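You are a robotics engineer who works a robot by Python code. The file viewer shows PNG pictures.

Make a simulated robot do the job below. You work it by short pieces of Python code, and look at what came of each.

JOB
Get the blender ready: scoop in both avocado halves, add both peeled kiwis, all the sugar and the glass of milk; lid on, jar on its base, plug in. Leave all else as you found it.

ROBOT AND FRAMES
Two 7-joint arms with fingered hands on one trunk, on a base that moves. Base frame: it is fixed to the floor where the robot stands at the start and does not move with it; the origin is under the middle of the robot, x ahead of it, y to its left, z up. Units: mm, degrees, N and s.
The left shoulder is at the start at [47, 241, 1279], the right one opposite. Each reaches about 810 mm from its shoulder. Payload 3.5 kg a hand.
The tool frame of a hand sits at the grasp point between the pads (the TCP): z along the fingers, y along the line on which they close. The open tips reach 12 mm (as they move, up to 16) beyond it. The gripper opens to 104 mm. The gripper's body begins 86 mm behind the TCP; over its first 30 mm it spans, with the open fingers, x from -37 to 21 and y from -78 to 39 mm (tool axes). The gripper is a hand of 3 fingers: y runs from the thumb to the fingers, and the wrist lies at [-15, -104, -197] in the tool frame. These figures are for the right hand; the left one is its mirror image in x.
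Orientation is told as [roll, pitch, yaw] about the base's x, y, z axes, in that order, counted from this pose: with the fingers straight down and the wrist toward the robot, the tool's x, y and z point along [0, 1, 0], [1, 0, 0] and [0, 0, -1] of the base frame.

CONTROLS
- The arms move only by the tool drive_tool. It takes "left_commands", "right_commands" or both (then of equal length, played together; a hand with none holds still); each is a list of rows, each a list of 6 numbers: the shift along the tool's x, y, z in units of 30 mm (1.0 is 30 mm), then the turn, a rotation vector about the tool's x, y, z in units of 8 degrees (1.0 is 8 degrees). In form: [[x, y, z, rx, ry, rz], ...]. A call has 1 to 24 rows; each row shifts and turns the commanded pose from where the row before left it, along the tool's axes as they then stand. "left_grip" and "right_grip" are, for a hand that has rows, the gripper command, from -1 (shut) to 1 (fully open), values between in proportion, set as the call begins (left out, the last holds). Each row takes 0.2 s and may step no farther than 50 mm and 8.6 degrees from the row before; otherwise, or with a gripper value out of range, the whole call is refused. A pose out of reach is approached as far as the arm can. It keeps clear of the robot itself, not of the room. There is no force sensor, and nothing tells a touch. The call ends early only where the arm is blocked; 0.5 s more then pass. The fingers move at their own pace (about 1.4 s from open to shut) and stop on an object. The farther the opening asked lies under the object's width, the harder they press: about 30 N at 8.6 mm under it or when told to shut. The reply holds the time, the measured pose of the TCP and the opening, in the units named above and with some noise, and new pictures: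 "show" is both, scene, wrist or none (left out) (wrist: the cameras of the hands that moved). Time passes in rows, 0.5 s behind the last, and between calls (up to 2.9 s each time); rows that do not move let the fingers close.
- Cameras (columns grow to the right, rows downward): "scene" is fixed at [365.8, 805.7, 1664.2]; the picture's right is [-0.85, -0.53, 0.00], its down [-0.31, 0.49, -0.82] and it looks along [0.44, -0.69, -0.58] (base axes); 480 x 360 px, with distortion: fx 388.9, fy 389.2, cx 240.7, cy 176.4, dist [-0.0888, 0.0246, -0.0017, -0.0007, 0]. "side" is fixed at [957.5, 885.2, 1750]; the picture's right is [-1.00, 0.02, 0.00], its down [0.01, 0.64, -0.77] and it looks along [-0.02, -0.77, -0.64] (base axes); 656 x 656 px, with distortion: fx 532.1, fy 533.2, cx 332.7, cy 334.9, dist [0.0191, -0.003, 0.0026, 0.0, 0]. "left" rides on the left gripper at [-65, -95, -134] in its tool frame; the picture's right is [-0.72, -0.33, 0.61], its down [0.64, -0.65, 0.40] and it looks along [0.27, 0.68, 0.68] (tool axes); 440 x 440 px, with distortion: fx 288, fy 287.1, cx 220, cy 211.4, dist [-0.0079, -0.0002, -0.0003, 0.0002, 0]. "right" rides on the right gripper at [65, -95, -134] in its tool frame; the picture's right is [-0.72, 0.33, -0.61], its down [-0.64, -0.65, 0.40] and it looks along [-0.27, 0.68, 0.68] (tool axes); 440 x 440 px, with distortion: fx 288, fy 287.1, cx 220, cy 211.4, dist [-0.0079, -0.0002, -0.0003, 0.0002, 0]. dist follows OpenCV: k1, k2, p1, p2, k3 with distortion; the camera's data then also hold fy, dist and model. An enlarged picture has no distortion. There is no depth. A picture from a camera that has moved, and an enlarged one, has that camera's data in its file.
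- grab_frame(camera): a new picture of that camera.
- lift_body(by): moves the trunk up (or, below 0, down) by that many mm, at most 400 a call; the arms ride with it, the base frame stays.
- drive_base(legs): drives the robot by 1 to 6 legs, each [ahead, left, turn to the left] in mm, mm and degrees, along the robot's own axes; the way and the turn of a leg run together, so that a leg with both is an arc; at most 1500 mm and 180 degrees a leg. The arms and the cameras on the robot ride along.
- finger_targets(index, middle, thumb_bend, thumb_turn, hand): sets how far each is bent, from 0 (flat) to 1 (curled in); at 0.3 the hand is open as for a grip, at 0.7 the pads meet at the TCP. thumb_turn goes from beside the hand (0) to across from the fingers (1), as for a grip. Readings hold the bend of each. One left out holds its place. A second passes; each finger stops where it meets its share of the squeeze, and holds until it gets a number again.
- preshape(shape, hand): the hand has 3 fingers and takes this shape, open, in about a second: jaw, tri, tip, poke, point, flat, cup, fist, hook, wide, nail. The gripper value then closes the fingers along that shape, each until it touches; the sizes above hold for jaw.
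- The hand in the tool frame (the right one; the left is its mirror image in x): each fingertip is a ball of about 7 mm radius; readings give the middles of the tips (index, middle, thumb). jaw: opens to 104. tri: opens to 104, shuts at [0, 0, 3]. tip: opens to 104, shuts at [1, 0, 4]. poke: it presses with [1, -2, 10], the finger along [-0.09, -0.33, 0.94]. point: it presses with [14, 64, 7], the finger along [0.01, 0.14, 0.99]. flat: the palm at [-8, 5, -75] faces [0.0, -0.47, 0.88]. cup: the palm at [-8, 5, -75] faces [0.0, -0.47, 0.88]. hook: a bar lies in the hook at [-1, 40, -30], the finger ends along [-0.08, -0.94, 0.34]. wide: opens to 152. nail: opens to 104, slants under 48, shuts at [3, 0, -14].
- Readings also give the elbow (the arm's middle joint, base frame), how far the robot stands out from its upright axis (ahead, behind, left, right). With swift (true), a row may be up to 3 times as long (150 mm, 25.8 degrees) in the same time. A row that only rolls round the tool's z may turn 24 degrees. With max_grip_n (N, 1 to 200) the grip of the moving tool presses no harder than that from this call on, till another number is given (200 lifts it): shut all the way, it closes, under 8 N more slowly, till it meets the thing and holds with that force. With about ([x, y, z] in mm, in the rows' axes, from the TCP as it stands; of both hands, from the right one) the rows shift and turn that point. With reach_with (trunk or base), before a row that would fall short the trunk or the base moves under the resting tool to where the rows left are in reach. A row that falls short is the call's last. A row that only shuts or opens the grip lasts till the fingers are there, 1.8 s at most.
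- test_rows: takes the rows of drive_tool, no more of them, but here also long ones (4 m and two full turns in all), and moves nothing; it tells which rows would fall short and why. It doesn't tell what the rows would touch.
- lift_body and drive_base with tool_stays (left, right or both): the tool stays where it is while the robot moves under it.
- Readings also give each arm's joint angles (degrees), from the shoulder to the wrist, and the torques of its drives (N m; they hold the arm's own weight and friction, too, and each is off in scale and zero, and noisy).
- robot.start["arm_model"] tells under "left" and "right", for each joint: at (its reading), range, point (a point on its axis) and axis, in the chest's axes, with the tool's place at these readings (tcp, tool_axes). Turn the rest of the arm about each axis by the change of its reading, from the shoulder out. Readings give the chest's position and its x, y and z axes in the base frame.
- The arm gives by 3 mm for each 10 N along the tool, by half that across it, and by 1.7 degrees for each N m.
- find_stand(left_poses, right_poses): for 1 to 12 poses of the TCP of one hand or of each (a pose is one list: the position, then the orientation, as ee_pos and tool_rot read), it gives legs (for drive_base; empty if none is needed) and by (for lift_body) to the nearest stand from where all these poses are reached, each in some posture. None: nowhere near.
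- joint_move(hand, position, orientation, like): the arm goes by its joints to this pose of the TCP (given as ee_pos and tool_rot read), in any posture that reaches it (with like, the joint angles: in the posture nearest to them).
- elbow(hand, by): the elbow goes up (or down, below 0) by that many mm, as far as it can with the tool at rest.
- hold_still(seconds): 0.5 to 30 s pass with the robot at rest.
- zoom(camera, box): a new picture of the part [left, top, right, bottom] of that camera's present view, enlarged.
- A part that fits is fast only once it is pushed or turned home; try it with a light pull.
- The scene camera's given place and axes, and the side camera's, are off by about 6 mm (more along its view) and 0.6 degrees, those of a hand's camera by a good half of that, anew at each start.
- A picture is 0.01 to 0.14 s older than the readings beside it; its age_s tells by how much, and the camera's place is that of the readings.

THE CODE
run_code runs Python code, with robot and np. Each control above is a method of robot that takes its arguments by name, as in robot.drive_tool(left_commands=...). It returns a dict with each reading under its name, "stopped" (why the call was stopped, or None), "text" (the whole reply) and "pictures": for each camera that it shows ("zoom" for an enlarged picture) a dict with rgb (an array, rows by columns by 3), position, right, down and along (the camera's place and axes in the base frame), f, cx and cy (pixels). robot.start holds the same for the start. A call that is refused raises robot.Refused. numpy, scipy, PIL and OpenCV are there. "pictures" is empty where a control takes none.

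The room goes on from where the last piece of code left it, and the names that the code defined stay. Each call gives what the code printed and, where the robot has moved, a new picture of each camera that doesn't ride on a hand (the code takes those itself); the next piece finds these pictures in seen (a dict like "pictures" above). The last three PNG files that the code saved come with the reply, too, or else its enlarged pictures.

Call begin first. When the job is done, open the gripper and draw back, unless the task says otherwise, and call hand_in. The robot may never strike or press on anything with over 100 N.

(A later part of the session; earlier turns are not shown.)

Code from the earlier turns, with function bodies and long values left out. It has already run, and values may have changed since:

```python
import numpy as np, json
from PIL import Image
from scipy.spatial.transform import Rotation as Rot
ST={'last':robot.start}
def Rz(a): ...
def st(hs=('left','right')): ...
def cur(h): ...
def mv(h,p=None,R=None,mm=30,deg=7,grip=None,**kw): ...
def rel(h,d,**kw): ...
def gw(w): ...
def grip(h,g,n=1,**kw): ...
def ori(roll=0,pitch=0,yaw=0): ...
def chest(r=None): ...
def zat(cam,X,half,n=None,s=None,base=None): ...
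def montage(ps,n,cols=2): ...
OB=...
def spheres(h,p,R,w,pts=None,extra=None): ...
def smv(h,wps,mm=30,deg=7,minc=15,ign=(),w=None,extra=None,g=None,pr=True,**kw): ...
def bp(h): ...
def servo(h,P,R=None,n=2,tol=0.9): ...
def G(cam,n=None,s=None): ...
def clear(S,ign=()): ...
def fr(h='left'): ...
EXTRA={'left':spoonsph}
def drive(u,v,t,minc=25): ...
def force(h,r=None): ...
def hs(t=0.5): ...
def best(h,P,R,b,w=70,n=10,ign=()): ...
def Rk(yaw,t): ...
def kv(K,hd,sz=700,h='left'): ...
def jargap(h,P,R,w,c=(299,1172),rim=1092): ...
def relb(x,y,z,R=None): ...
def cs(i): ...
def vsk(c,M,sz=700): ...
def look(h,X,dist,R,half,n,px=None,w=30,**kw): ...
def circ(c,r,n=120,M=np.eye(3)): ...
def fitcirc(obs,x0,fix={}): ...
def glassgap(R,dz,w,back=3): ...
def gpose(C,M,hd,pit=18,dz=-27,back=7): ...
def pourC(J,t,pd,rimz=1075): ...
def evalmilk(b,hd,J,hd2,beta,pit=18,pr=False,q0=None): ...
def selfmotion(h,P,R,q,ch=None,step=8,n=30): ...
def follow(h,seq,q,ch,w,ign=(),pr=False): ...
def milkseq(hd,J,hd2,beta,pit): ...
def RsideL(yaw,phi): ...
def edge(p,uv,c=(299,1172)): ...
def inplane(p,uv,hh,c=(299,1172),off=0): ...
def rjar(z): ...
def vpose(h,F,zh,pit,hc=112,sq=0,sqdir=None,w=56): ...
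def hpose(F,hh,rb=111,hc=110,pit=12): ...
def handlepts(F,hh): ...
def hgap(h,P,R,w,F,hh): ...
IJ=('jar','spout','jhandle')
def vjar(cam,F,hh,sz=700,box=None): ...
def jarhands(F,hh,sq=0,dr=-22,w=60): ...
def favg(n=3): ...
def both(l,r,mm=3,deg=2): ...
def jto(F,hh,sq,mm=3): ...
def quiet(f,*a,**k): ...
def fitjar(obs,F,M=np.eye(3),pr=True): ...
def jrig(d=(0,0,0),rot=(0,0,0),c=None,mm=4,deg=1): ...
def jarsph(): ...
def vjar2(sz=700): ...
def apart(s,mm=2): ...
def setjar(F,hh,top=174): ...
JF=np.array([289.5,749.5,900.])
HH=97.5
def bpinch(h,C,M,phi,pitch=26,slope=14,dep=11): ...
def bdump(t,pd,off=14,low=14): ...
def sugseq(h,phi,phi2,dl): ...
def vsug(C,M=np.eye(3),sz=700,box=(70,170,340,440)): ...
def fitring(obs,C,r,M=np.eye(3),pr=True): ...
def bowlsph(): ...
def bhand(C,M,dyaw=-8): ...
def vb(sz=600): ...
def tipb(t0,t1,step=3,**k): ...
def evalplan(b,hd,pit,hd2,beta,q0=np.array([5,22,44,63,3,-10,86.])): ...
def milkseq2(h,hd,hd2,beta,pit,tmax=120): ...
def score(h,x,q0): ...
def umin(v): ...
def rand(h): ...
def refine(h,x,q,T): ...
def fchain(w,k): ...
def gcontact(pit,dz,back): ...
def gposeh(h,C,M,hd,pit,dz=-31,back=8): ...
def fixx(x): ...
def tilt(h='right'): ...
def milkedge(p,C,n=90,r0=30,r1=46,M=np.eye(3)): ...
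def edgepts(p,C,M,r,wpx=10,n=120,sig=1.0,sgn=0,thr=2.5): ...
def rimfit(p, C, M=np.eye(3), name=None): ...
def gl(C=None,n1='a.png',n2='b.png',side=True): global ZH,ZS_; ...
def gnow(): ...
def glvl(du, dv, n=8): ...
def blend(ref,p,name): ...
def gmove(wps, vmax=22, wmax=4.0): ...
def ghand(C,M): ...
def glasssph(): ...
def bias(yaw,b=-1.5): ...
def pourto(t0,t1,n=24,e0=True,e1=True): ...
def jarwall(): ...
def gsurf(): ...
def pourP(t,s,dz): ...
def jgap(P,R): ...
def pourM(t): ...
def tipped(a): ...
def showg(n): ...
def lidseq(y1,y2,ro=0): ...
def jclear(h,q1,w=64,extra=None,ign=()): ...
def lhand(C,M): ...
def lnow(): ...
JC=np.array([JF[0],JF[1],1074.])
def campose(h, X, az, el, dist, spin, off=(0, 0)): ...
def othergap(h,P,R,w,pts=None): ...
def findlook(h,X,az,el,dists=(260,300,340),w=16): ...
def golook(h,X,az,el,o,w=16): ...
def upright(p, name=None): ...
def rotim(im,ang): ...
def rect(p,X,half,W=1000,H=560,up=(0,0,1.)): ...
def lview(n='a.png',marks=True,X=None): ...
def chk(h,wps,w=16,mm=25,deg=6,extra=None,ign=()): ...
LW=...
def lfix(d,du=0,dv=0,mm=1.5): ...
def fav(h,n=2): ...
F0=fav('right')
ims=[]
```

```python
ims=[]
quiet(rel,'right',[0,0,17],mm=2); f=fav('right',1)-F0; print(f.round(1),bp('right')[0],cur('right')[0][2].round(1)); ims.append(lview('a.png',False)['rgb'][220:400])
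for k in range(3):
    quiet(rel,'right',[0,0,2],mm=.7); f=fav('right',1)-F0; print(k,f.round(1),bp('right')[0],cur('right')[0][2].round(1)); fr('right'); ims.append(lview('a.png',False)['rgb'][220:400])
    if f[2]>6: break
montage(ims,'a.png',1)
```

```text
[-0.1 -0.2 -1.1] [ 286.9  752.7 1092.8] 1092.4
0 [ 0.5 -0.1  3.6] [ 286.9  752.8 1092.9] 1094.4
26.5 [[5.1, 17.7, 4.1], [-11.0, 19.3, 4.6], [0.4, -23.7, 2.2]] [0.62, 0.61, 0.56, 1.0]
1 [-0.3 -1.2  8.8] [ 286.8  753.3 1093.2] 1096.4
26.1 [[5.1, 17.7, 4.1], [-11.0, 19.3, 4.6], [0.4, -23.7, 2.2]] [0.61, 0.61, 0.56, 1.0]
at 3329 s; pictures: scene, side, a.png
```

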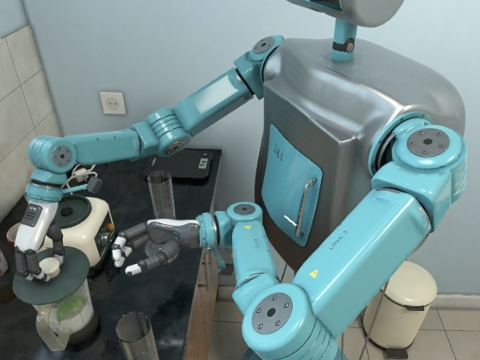

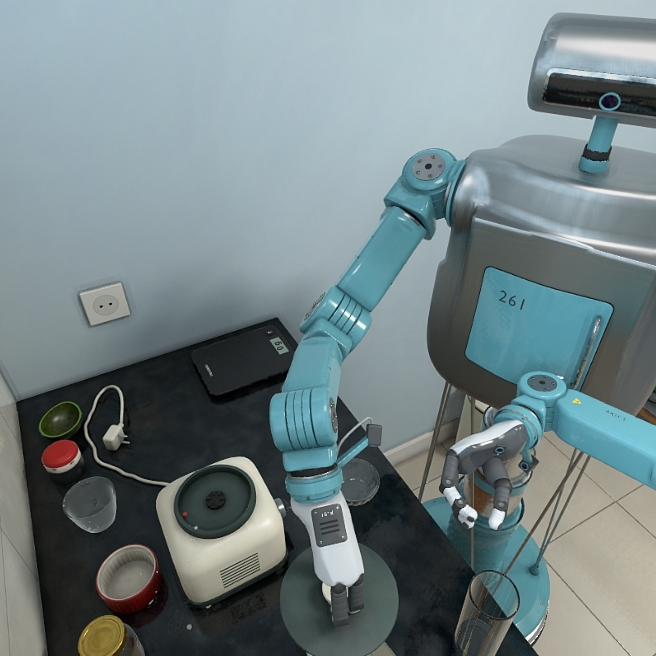

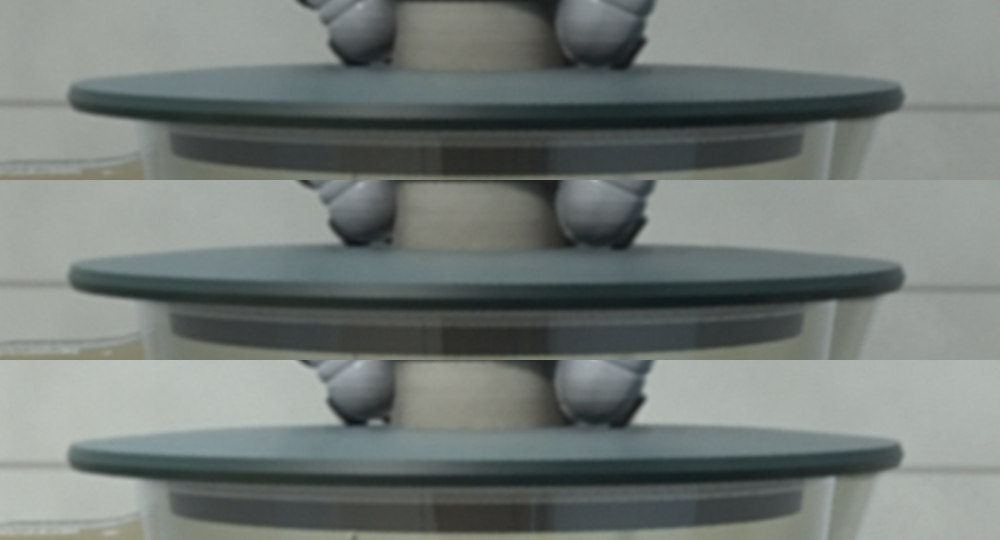

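```python
quiet(rel,'right',[0,0,-14],mm=2); print((fav('right',1)-F0).round(1)); quiet(rel,'right',[0,0,10.5],mm=2); print((fav('right',1)-F0).round(1))
grip('right',gw(64),4,max_grip_n=200); EXTRA.pop('right',None); rel('right',[0,0,35],mm=7); hs(.5); LV3=lview('a.png',False)
def setjar(F,hh,top=174):
    OB['jar']=[F[0],F[1],63,F[2]+top+1]; OB['lid']=[F[0],F[1],73.5,F[2]+top+7]; OB['knob']=[F[0],F[1],21,F[2]+top+28]; OB['spout']=[*(F[:2]-Rz(hh)[:2,0]*55),18,F[2]+top+1]; OB['jhandle']=[*(F[:2]+Rz(hh)[:2,0]*90),22,F[2]+165]
setjar(JF,HH); print(IJ)
smv('right',[(cur('right')[0]+[-10,-20,70],None)],15,w=64,minc=10)
JS3=zat('side',JC,75,'b.png')
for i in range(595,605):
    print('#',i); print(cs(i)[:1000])
```

```text
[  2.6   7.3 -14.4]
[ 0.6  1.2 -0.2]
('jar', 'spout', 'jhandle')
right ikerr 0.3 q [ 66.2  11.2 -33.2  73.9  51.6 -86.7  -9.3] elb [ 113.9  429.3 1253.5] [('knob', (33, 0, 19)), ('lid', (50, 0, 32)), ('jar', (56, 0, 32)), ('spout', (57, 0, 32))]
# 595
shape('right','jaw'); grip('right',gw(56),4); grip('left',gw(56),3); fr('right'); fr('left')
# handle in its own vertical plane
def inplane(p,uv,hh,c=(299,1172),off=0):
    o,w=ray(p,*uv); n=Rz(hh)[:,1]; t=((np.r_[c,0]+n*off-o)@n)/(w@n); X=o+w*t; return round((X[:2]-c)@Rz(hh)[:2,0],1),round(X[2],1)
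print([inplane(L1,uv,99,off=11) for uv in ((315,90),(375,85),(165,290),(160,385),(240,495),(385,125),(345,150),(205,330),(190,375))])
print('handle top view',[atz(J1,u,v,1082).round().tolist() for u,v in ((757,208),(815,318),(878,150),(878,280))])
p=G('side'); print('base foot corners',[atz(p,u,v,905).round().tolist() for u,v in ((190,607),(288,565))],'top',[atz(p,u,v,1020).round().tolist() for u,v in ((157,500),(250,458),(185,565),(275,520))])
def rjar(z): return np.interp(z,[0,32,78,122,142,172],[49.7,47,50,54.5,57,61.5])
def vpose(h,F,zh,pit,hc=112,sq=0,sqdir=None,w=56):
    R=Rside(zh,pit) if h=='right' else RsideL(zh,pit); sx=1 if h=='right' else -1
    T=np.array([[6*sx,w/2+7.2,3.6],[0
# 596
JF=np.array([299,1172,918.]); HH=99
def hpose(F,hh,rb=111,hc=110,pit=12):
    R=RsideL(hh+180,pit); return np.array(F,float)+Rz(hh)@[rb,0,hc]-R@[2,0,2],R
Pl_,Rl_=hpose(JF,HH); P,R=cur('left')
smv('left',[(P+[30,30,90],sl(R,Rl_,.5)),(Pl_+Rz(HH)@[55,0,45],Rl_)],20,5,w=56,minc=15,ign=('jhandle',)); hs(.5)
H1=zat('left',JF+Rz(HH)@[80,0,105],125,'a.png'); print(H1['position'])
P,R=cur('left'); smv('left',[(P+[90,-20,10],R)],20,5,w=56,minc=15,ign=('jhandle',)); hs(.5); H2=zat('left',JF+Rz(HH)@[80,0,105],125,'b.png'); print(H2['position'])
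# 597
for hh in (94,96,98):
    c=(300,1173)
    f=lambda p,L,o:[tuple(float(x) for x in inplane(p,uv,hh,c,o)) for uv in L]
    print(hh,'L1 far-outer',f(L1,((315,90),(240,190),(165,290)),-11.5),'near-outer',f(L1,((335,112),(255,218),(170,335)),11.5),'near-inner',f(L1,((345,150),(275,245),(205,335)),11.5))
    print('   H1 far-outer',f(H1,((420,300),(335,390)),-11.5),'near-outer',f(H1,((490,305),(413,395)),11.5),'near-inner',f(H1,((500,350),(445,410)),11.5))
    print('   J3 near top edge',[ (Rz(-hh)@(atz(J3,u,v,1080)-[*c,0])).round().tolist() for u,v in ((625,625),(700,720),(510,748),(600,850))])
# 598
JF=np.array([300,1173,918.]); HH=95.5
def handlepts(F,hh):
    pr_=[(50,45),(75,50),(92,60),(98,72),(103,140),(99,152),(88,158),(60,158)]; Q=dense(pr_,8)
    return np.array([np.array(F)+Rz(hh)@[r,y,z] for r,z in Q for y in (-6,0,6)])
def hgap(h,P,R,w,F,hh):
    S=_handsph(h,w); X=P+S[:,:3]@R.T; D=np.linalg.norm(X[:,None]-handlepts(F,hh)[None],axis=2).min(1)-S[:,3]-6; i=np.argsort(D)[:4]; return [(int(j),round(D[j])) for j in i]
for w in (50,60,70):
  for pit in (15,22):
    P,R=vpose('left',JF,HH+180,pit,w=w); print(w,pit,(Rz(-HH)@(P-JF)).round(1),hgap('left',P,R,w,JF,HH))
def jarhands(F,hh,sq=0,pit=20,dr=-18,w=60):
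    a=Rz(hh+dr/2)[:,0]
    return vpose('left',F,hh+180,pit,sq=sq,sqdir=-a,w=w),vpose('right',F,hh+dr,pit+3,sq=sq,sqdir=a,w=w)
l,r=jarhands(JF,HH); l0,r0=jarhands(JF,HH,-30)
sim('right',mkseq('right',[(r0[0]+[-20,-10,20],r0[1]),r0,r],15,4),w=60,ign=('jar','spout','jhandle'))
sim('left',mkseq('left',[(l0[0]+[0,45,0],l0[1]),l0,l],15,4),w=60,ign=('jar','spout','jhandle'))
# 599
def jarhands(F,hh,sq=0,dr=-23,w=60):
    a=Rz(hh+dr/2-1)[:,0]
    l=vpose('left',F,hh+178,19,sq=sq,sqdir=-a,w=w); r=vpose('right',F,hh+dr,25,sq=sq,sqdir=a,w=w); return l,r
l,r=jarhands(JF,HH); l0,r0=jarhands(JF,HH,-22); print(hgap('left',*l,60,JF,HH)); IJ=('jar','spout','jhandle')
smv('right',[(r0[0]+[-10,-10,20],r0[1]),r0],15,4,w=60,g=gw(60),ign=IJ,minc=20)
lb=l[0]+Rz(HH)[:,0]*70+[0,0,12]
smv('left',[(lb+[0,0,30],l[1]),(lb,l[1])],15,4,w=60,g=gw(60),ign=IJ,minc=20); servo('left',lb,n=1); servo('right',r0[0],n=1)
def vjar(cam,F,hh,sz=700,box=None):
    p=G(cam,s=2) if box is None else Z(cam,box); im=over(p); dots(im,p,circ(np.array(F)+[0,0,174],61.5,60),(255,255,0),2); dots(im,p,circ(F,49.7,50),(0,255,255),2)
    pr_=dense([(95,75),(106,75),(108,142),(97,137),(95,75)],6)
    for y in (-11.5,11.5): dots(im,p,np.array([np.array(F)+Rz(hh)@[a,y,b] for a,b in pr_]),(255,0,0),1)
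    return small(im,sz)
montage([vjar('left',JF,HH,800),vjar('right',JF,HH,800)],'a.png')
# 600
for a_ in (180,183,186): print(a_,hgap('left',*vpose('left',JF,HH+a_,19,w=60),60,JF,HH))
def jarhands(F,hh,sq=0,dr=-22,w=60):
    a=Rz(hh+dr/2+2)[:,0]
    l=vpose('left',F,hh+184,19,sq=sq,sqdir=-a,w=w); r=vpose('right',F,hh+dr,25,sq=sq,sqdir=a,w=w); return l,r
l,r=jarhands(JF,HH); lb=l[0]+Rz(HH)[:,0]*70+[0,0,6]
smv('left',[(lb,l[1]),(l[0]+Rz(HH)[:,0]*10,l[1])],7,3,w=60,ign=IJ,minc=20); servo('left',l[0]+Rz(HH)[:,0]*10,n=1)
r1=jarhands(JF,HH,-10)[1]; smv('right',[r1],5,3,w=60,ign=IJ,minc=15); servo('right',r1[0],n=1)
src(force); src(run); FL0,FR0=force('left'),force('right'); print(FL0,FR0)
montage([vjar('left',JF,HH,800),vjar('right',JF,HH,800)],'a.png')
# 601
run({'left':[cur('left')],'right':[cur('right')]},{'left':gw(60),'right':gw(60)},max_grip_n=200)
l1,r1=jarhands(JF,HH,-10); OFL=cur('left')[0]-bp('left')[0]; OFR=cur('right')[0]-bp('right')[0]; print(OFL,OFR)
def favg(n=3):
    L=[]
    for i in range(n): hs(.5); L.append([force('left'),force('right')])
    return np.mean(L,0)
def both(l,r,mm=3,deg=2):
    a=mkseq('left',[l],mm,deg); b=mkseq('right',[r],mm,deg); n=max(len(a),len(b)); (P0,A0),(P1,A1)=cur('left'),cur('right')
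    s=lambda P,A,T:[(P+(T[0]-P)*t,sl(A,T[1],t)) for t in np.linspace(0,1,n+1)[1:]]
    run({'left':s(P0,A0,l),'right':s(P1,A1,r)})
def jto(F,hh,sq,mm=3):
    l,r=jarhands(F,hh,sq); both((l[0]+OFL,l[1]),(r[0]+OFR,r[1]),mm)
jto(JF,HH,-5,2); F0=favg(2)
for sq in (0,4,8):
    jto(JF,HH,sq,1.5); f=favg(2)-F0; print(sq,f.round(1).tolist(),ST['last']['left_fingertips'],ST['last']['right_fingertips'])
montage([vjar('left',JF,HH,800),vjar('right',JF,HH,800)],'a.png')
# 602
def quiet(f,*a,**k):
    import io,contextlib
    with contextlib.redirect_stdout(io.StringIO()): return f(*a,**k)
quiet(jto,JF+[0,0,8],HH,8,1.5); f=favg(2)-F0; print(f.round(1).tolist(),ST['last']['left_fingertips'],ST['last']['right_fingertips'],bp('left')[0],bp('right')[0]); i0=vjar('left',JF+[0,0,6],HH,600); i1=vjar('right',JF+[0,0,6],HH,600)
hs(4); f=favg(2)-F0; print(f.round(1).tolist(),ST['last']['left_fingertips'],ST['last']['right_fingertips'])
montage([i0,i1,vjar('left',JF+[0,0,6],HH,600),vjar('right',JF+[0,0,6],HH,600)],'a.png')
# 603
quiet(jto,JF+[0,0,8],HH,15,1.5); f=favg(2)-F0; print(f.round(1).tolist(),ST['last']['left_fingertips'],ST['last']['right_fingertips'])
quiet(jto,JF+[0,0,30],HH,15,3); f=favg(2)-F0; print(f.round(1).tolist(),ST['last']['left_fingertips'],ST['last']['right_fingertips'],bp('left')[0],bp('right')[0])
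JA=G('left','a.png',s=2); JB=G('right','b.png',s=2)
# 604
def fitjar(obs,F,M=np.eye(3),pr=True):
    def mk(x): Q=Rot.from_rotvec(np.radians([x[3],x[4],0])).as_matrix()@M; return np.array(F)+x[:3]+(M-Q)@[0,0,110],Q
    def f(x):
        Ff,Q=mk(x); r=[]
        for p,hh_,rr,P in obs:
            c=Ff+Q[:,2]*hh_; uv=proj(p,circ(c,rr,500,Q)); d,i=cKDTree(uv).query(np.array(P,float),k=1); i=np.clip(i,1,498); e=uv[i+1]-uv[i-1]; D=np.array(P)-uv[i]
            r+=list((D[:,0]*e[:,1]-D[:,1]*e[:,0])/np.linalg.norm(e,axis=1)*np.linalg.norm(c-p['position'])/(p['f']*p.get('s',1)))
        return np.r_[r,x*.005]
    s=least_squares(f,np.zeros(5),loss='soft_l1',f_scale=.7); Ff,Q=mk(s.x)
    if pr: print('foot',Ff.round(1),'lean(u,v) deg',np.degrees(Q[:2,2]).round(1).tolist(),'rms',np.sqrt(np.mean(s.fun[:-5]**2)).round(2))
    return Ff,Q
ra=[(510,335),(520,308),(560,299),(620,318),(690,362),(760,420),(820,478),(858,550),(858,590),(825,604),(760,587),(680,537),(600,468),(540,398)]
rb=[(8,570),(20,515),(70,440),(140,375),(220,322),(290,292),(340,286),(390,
at 3344 s; pictures: scene, side, a.png, b.png
```

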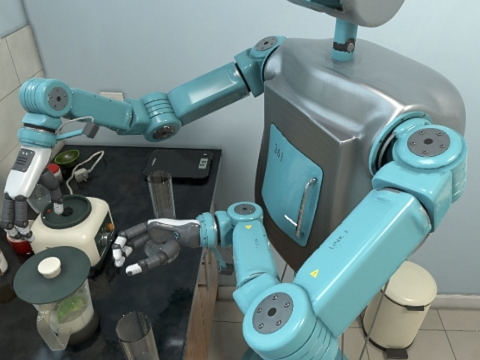

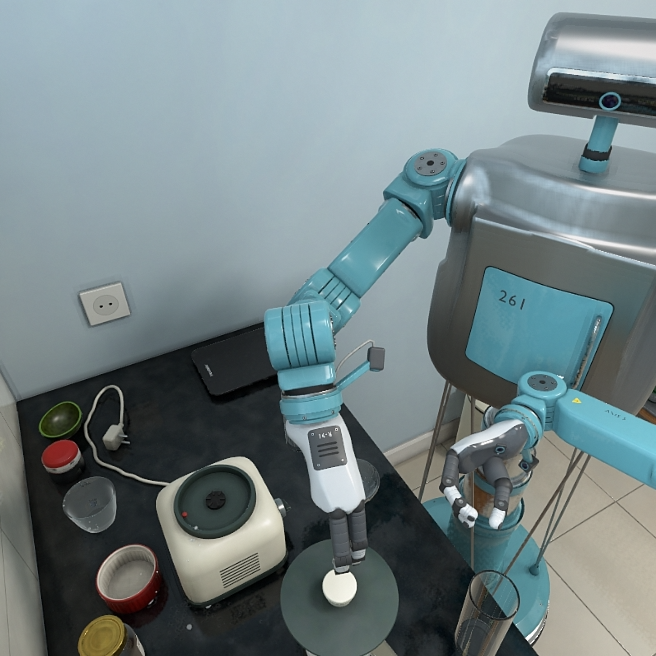

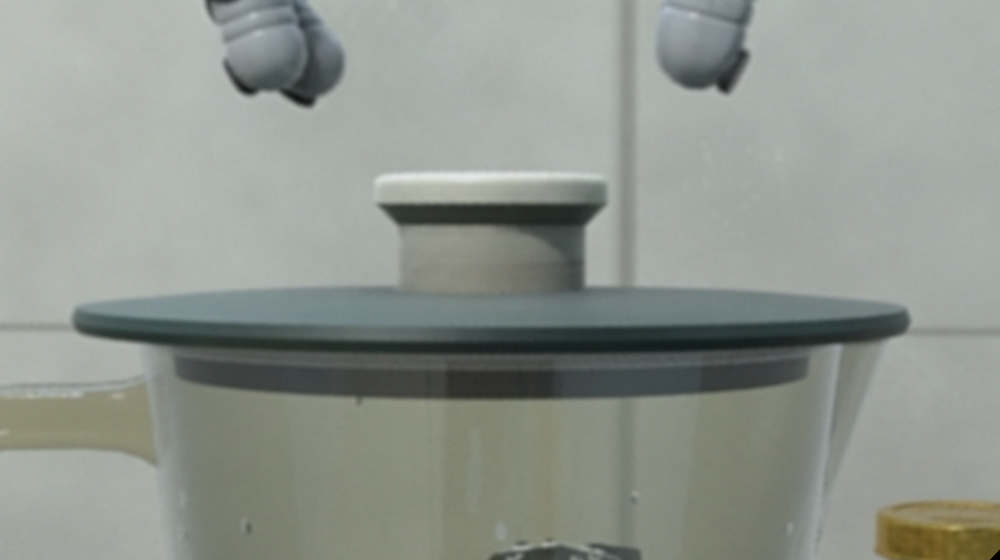

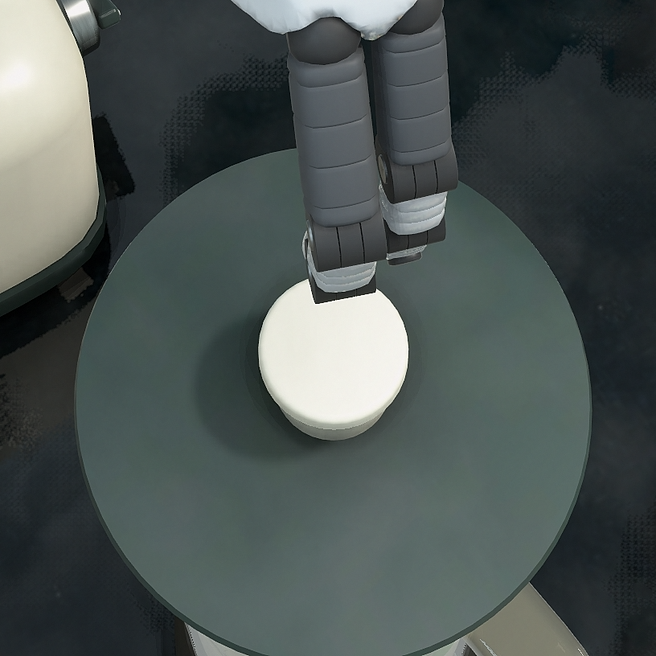

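```python
wl=[(cur('left')[0]+[0,30,110],cur('left')[1]),relb(480,260,1300,ori(0,-25,-15))]
wr=[(cur('right')[0]+[-5,-40,50],cur('right')[1]),relb(480,-240,1270,ori(0,-25,25))]
print(chk('right',wr,64),chk('left',wl,16))
smv('right',wr,25,6,w=64,minc=40); st(['right']); print(chk('left',wl,16))
```

```text
(0, 16, 137, (102, 'knob'), [35, 39, -1, 128, 53, -85, 11]) (3, 3, 102, (122, 'glassA'), [75, 74, -54, 130, 57, -61, 46])
right ikerr 0.0 q [ 35.2  38.8  -1.4 128.2  53.4 -85.2  11.3] elb [  56.6  245.3 1180.7] [('knob', (102, 0, 19)), ('glassB', (114, 7, 49)), ('lid', (122, 0, 32)), ('jar', (129, 0, 32))]
t 3349.9 base [-288.4  560.1   23.8] chest [-275.6  568.1 1363.2] trunk [-457.0, 297.0]
right [ 246.7  535.6 1269.9] rpy [  0.1 -25.   48.8] w 63.7 jaw q [ 35.3  38.5  -1.4 128.3  53.4 -85.5  11.4] elb [  56.1  247.  1179.9]
(2, 3, 224, (122, 'glassA'), [73, 73, -52, 130, 57, -61, 46])
at 3350 s; pictures: scene, side
```

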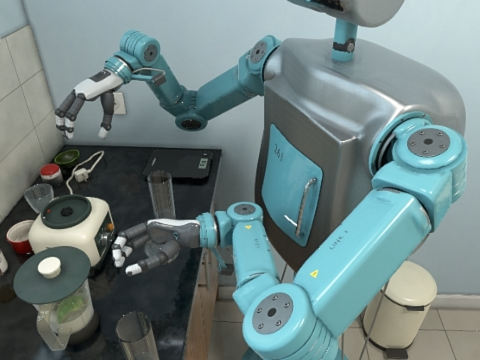

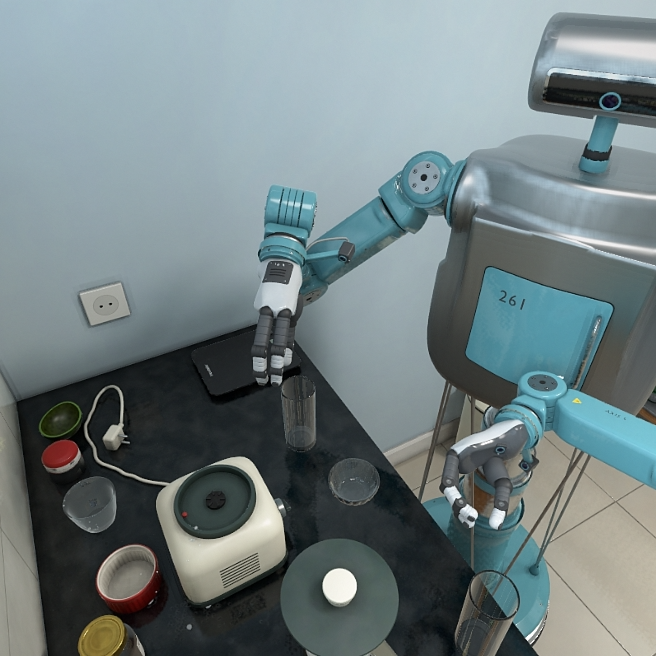

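```python
wl=[LW[2],LW[1],LW[0],relb(500,260,1290,ori(0,-25,-20))]; r=chk('left',wl,16); print(r); assert r[0]<2 and r[2]>40
smv('left',wl,25,6,w=16,minc=40); st(['left'])
drive(-287,830,24); drive(-279,825,0); st()
```

```text
(0, 17, 202, (118, 'glassA'), [112, 75, -99, 124, 61, -44, 45])
left ikerr 0.0 q [111.6  74.9 -99.  124.2  61.  -43.7  44.9] elb [-376.4 1096.7 1393.7] [('glassA', (118, 0, 9)), ('lid', (118, 0, 9)), ('jar', (130, 0, 9)), ('jhandle', (133, 10, 9))]
t 3359.5 base [-288.5  560.    23.8] chest [-276.7  566.8 1368.4] trunk [-457.0, 297.0]
left [  63.4  998.  1289.6] rpy [ -0.3 -25.1   3.9] w 16.0 jaw q [107.8  75.1 -95.7 124.3  60.3 -43.9  44.8] elb [-377.9 1096.  1393.5]
drive clearance (87, 'glassB')
drive clearance (119, 'glassB')
t 3363.7 base [-278.9  828.7   -0.2] chest [-266.9  825.9 1367.9] trunk [-462.0, 292.0]
left [ 219.3 1082.2 1289. ] rpy [  0.  -24.9 -20.2] w 16.0 jaw q [107.8  75.1 -95.8 124.3  60.3 -44.   44.7] elb [-143.6 1349.7 1392.4]
right [ 196.7  584.4 1270.8] rpy [  0.2 -25.1  24.8] w 63.7 jaw q [ 34.3  37.8  -1.  128.3  52.8 -85.1  10.6] elb [ -95.8  400.9 1181.5]
at 3364 s; pictures: scene, side
```

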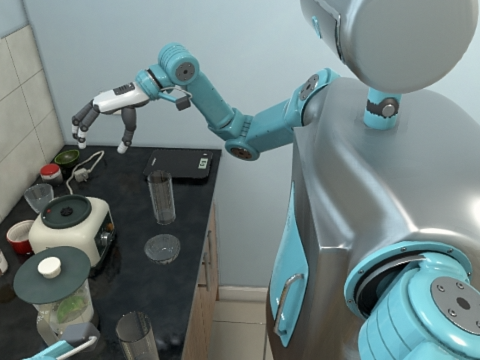

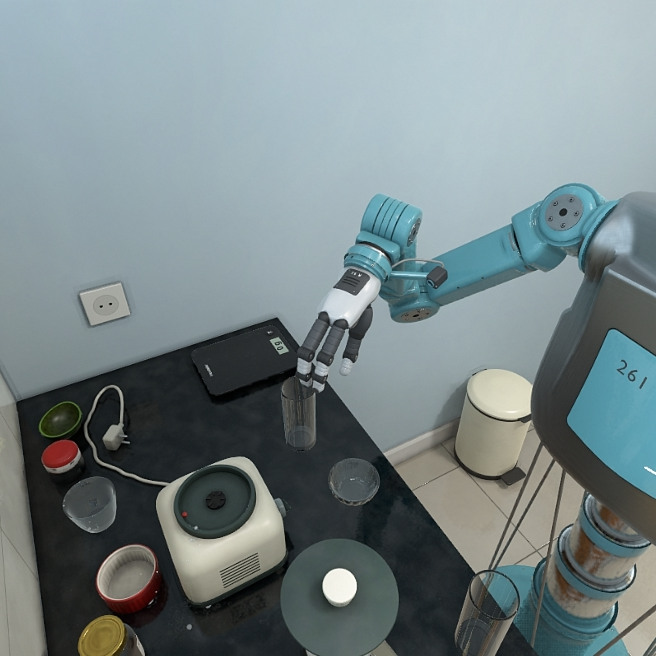

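```python
IJ=('jar','spout','jhandle','lid','knob')
print(fitcirc([(JS3,[(75,400),(95,295),(160,205),(230,163),(295,149),(460,180),(530,235),(575,310),(591,400)])],[289,750,1078,72.8],{2:1078}))
def jarbody(F,hh):
    a=np.linspace(0,2*np.pi,90); out=[np.c_[73*np.cos(a),73*np.sin(a),np.full(90,z)] for z in (174.5,178)]
    out+=[np.c_[rjar(z)*np.cos(a),rjar(z)*np.sin(a),np.full(90,z)] for z in range(80,175,8)]
    out+=[np.array([Rz(hh+180)@[r,y*(73-r)/20,z] for z,r in ((172,71),(165,68),(155,64),(145,60)) for y in (-12,0,12)])]
    return np.vstack(out)+F
def jbgap(h,P,R,w,F,hh):
    S=spheres(h,P,R,w); return round((np.linalg.norm(S[:,None,:3]-jarbody(F,hh),axis=2).min(1)-S[:,3]).min(),1)
a_=Rz(HH-9)[:,0]; l,r=jarhands(JF,HH)
AR=[(r[0]-a_*48+[-25,0,150],r[1]),(r[0]-a_*42+[-14,0,68],r[1]),(r[0]-a_*28+[-8,0,42],r[1]),(r[0]-a_*17+[-2,0,20],r[1]),(r[0]-a_*10,r[1])]
hd_=Rz(HH)[:,0]
ALf=[(l[0]+hd_*80+[0,0,140],l[1]),(l[0]+hd_*72+[0,0,25],l[1]),(l[0]+hd_*50+[0,0,6],l[1]),(l[0]+hd_*10,l[1])]
for h,A in (('right',AR),('left',ALf)):
    print(h,chk(h,A,60,ign=IJ))
    for P,R in A: print('  ',P.round(),jbgap(h,P,R,60,JF,HH),hgap(h,P,R,60,JF,HH)[:1],sorted((round(v[0]),k) for k,v in clear(spheres(h,P,R,60),IJ).items())[:3])
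```

```text
(array([ 287.9,  749.5, 1078. ,   73.7]), np.float64(0.52))
right (0, 17, 371, (10, 'base'), [16, 4, 5, 81, 59, -48, 12])
   [ 253.  650. 1162.] 74.3 [(32, 177)] [(124, 'seat'), (139, 'base'), (149, 'glassB')]
   [ 264.  656. 1080.] 17.7 [(32, 139)] [(53, 'seat'), (60, 'base'), (82, 'glassB')]
   [ 270.  670. 1054.] 10.7 [(32, 122)] [(39, 'base'), (41, 'seat'), (74, 'glassB')]
   [ 277.  681. 1032.] 10.7 [(32, 113)] [(23, 'base'), (35, 'seat'), (71, 'glassB')]
   [ 279.  688. 1012.] 6.2 [(32, 109)] [(10, 'base'), (38, 'seat'), (71, 'glassB')]
left (0, 20, 282, (47, 'glassA'), [37, 21, -60, 73, 0, -5, 120])
   [ 271.  880. 1152.] 84.1 [(19, 86)] [(128, 'glassA'), (178, 'kbowl'), (182, 'shell1')]
   [ 272.  872. 1037.] 55.4 [(9, 21)] [(69, 'shell1'), (73, 'kbowl'), (82, 'glassA')]
   [ 275.  851. 1018.] 42.1 [(6, 13)] [(56, 'shell1'), (68, 'kbowl'), (75, 'glassA')]
   [ 280.  811. 1012.] 7.2 [(2, 4)] [(47, 'glassA'), (60, 'shell1'), (85, 'kbowl')]
at 3364 s; pictures: none, as the robot has not moved
```

```python
JF=np.array([289,749.5,900.]); setjar(JF,HH)
smv('right',AR[:1],25,6,w=60,g=gw(60),minc=30,max_grip_n=200); smv('left',ALf[:1],25,6,w=60,g=gw(60),minc=30,max_grip_n=200)
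smv('left',ALf[1:3],12,4,w=60,ign=IJ,minc=30); smv('right',AR[1:3],10,4,w=60,ign=IJ,minc=20); hs(.5); st(); fr('left'); fr('right')
Image.fromarray(vjar('left',JF,HH,880)).save('a.png'); Image.fromarray(vjar('right',JF,HH,880)).save('b.png')
```

```text
right ikerr 0.0 q [ 18.8  10.2   8.3 107.8  51.4 -68.2  38.7] elb [-135.2  527.3 1092. ] [('lid', (71, 11, 19)), ('spout', (77, 11, 19)), ('jar', (82, 11, 19)), ('knob', (94, 11, 19))]
left ikerr 0.0 q [ 52.7  43.7 -68.9 101.6  17.  -18.6 125. ] elb [ -55.3 1254.8 1225.4] [('jhandle', (77, 12, 19)), ('lid', (82, 12, 19)), ('jar', (94, 12, 19)), ('knob', (114, 12, 32))]
left ikerr 0.3 q [ 36.4  27.8 -60.7  78.3   4.9  -4.2 118.2] elb [ -76.3 1184.4 1145.4] [('shell1', (56, 12, 13)), ('kbowl', (68, 12, 36)), ('glassA', (75, 12, 36)), ('board10', (92, 12, 13))]
right ikerr 0.2 q [ 15.    8.7   3.3  90.7  57.6 -51.4  22.6] elb [-153.3  538.1 1083.3] [('base', (39, 12, 13)), ('seat', (41, 12, 11)), ('glassB', (74, 12, 38)), ('sugar', (122, 12, 36))]
t 3379.7 base [-278.9  828.7   -0.2] chest [-266.8  826.2 1367.6] trunk [-462.0, 292.0]
left [ 274.1  849.8 1019.4] rpy [-71.    0.2  11.6] w 58.6 jaw q [ 36.2  27.7 -60.3  78.8   7.5  -4.9 115.4] elb [ -76.6 1184.6 1143.1]
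right [ 268.8  670.6 1053.7] rpy [ 64.9  -0.3 -14.6] w 59.4 jaw q [ 14.6  11.9  -0.1  91.1  59.  -48.2  25. ] elb [-153.2  521.4 1085.2]
58.6 [[-5.1, 37.3, 4.4], [11.4, 37.4, 4.0], [0.1, -37.7, 3.0]] [0.47, 0.47, 0.48, 1.0]
59.4 [[6.2, 37.1, 4.0], [-11.5, 37.0, 3.8], [0.0, -38.1, 3.3]] [0.47, 0.47, 0.48, 1.0]
at 3380 s; pictures: scene, side, a.png, b.png
```

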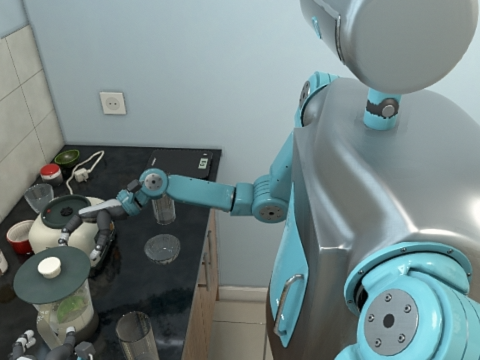

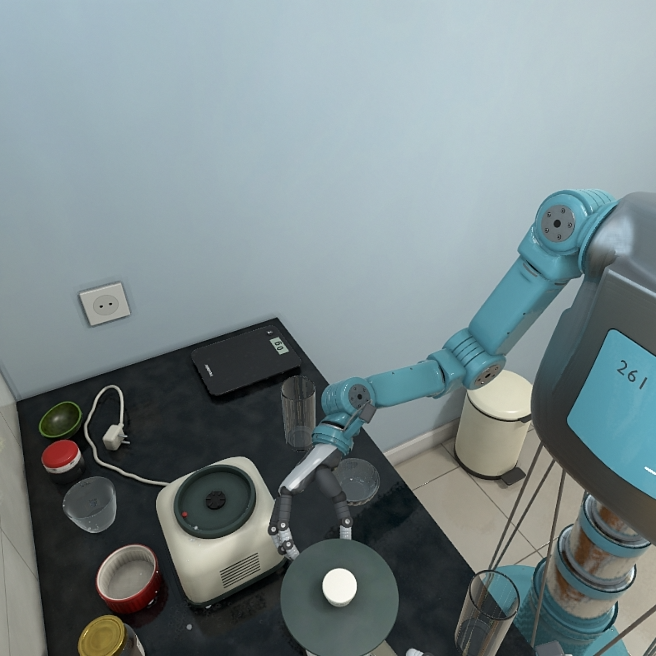

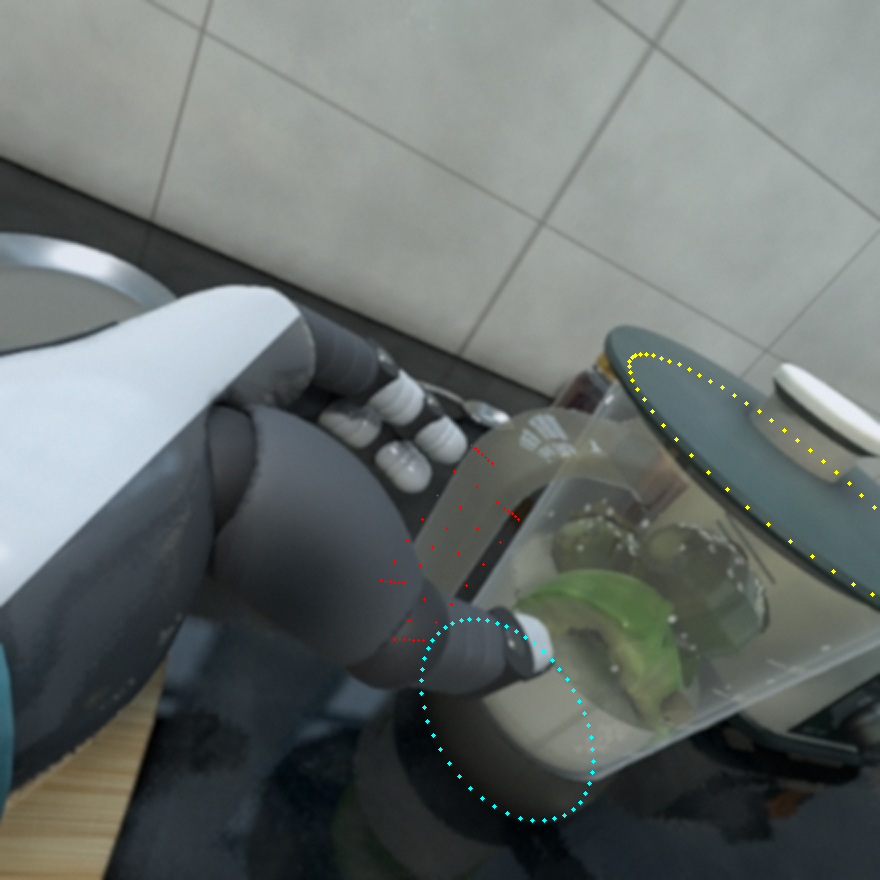

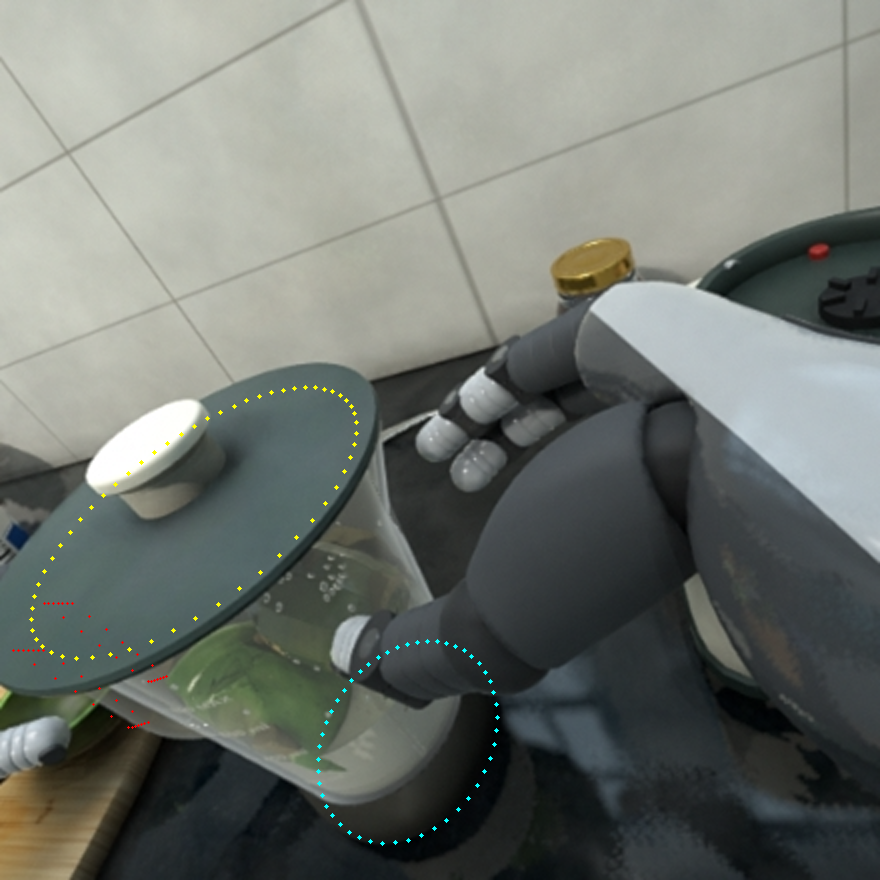

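```python
smv('left',ALf[3:],7,3,w=60,ign=IJ,minc=20); servo('left',ALf[3][0],n=1)
smv('right',AR[3:],6,3,w=60,ign=IJ,minc=8); servo('right',AR[4][0],n=1)
OFL=cur('left')[0]-bp('left')[0]; OFR=cur('right')[0]-bp('right')[0]; print(OFL,OFR)
jto(JF,HH,-5,2); F0=favg(2)
for sq in (0,4,9,14,18):
    quiet(jto,JF,HH,sq,1.5); f=favg(1)-F0; print(sq,f.round(1).tolist(),ST['last']['left_fingertips'],ST['last']['right_fingertips'])
montage([vjar('left',JF,HH,800),vjar('right',JF,HH,800)],'a.png'); st()
```

```text
left ikerr 0.1 q [ 36.2  20.6 -59.1  73.4   5.2  -5.5 113.8] elb [ -69.4 1148.8 1134.6] [('glassA', (47, 5, 36)), ('shell1', (57, 0, 13)), ('kbowl', (71, 0, 36)), ('board0', (87, 5, 36))]
at [ 281.   811.4 1013.1] err [0.7 0.5 1.1]
right ikerr 0.1 q [ 15.9   9.1  -2.   81.5  62.7 -42.8  16.3] elb [-148.5  538.3 1084.6] [('base', (10, 8, 11)), ('seat', (35, 5, 10)), ('glassB', (71, 7, 38)), ('sugar', (83, 8, 36))]
at [ 278.6  687.7 1012.5] err [-0.3 -0.7  0.5]
[0.4 0.5 0.2] [0.9 0.4 1.2]
0 [[2.1, -3.8, -0.7], [0.8, 1.2, -0.4]] [[-5.1, 37.3, 4.4], [11.4, 37.4, 4.0], [0.1, -37.7, 3.0]] [[6.2, 37.1, 4.0], [-11.5, 37.0, 3.8], [0.0, -38.1, 3.3]]
4 [[1.6, -6.9, 0.1], [1.0, 5.4, -1.0]] [[-6.2, 38.4, 3.6], [11.4, 37.4, 4.0], [-0.3, -38.8, 3.3]] [[5.5, 37.1, 4.0], [-10.6, 35.2, 4.1], [-1.0, -37.5, 2.9]]
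9 [[3.9, -13.8, -2.5], [1.1, 11.3, -1.0]] [[-4.6, 38.1, 3.8], [11.0, 35.8, 4.1], [1.3, -38.9, 2.9]] [[5.3, 38.1, 3.9], [-10.6, 35.2, 4.1], [-2.6, -38.7, 2.8]]
14 [[5.1, -20.1, -3.0], [-0.3, 16.9, -0.3]] [[-5.1, 40.2, 3.2], [10.8, 36.1, 3.9], [2.7, -38.9, 2.6]] [[5.2, 41.4, 3.6], [-10.6, 35.2, 4.1], [-2.9, -37.5, 3.2]]
18 [[3.8, -23.8, -4.2], [-1.3, 21.7, 0.7]] [[-5.1, 40.2, 3.2], [10.8, 36.1, 3.9], [1.9, -38.7, 2.4]] [[4.4, 41.1, 2.9], [-11.5, 36.5, 4.5], [-3.9, -37.7, 2.9]]
t 3399.0 base [-278.9  828.7   -0.2] chest [-267.2  826.3 1367.1] trunk [-462.0, 292.0]
left [ 282.6  797.7 1011.5] rpy [-70.4   0.3  12.7] w 61.7 jaw q [ 35.4  17.2 -57.   72.2   4.6  -7.9 111.7] elb [ -70.5 1132.5 1131. ]
right [ 282.5  701.9 1011.9] rpy [ 64.7  -0.3 -15.5] w 60.4 jaw q [ 16.5  13.4 -10.7  82.3  61.4 -35.4  24.3] elb [-147.1  521.5 1089.7]
at 3399 s; pictures: scene, side, a.png
```

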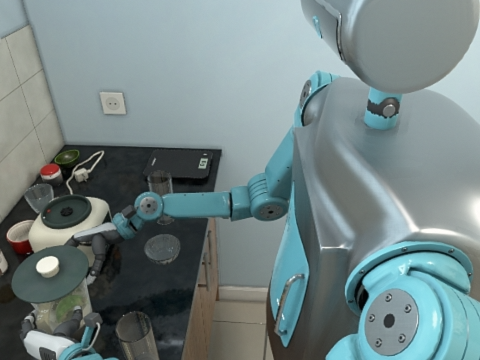

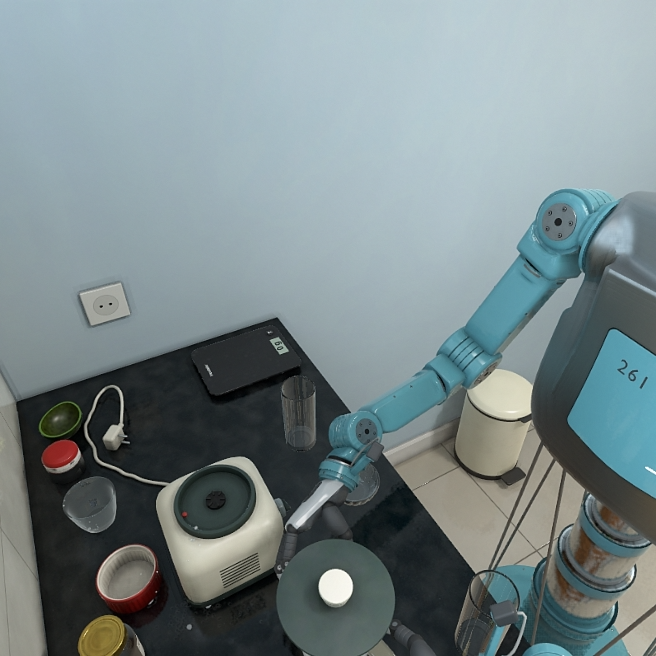

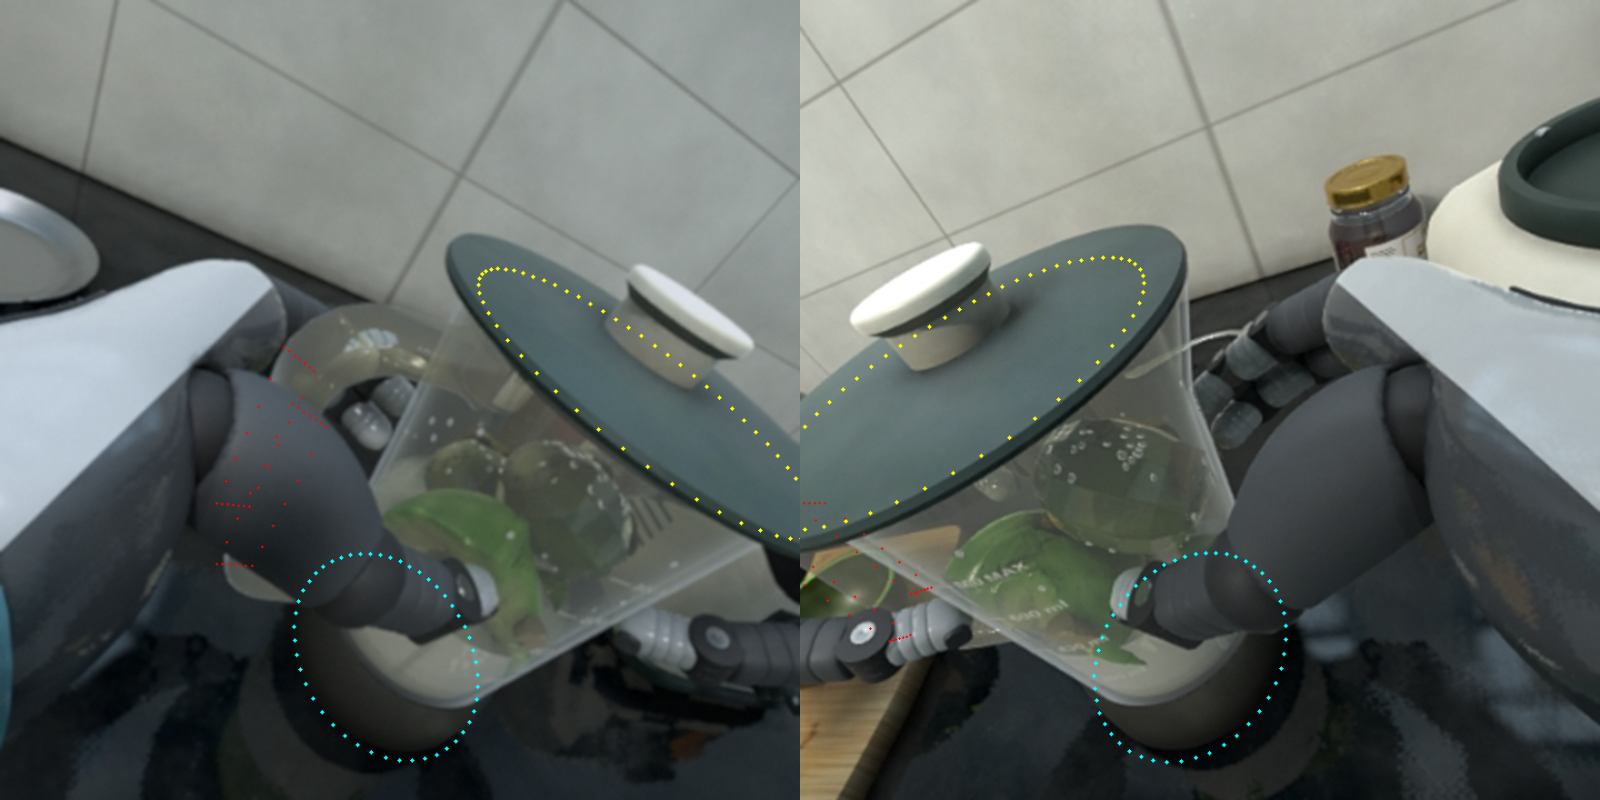

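```python
jrig(d=(0,0,10),mm=1.5); f=favg(2)-F0; print(f.round(1).tolist(),ST['last']['left_fingertips'],ST['last']['right_fingertips'],bp('left')[0],bp('right')[0])
jrig(d=(0,0,18),mm=2.5); f=favg(2)-F0; print(f.round(1).tolist(),ST['last']['left_fingertips'],ST['last']['right_fingertips'],bp('left')[0],bp('right')[0]); JA0=G('left',s=2)
hs(4); print(ST['last']['left_fingertips'],ST['last']['right_fingertips'])
JA=G('left','a.png',s=2); JB=G('right','b.png',s=2); blend(JA0,JA,'c.png')
```

```text
[[1.1, -22.2, 5.6], [-4.0, 20.6, 5.5]] [[-4.6, 40.8, 2.9], [12.8, 36.7, 3.9], [4.0, -38.1, 2.5]] [[4.7, 42.0, 3.9], [-12.4, 37.0, 4.1], [-4.7, -35.9, 2.8]] [ 282.8  796.2 1016.4] [ 281.2  706.2 1019.7]
[[0.8, -21.3, 6.6], [-4.7, 19.9, 5.4]] [[-4.6, 40.8, 2.9], [12.8, 36.7, 3.9], [4.0, -38.1, 2.5]] [[4.7, 42.0, 3.9], [-12.4, 37.0, 4.1], [-4.7, -35.9, 2.8]] [ 283.5  796.5 1033.9] [ 280.5  704.9 1037.7]
[[-4.6, 40.8, 2.9], [12.8, 36.7, 3.9], [4.0, -38.1, 2.5]] [[4.7, 42.0, 3.9], [-12.4, 37.0, 4.1], [-4.7, -35.9, 2.8]]
at 3412 s; pictures: scene, side, a.png, b.png, c.png
```

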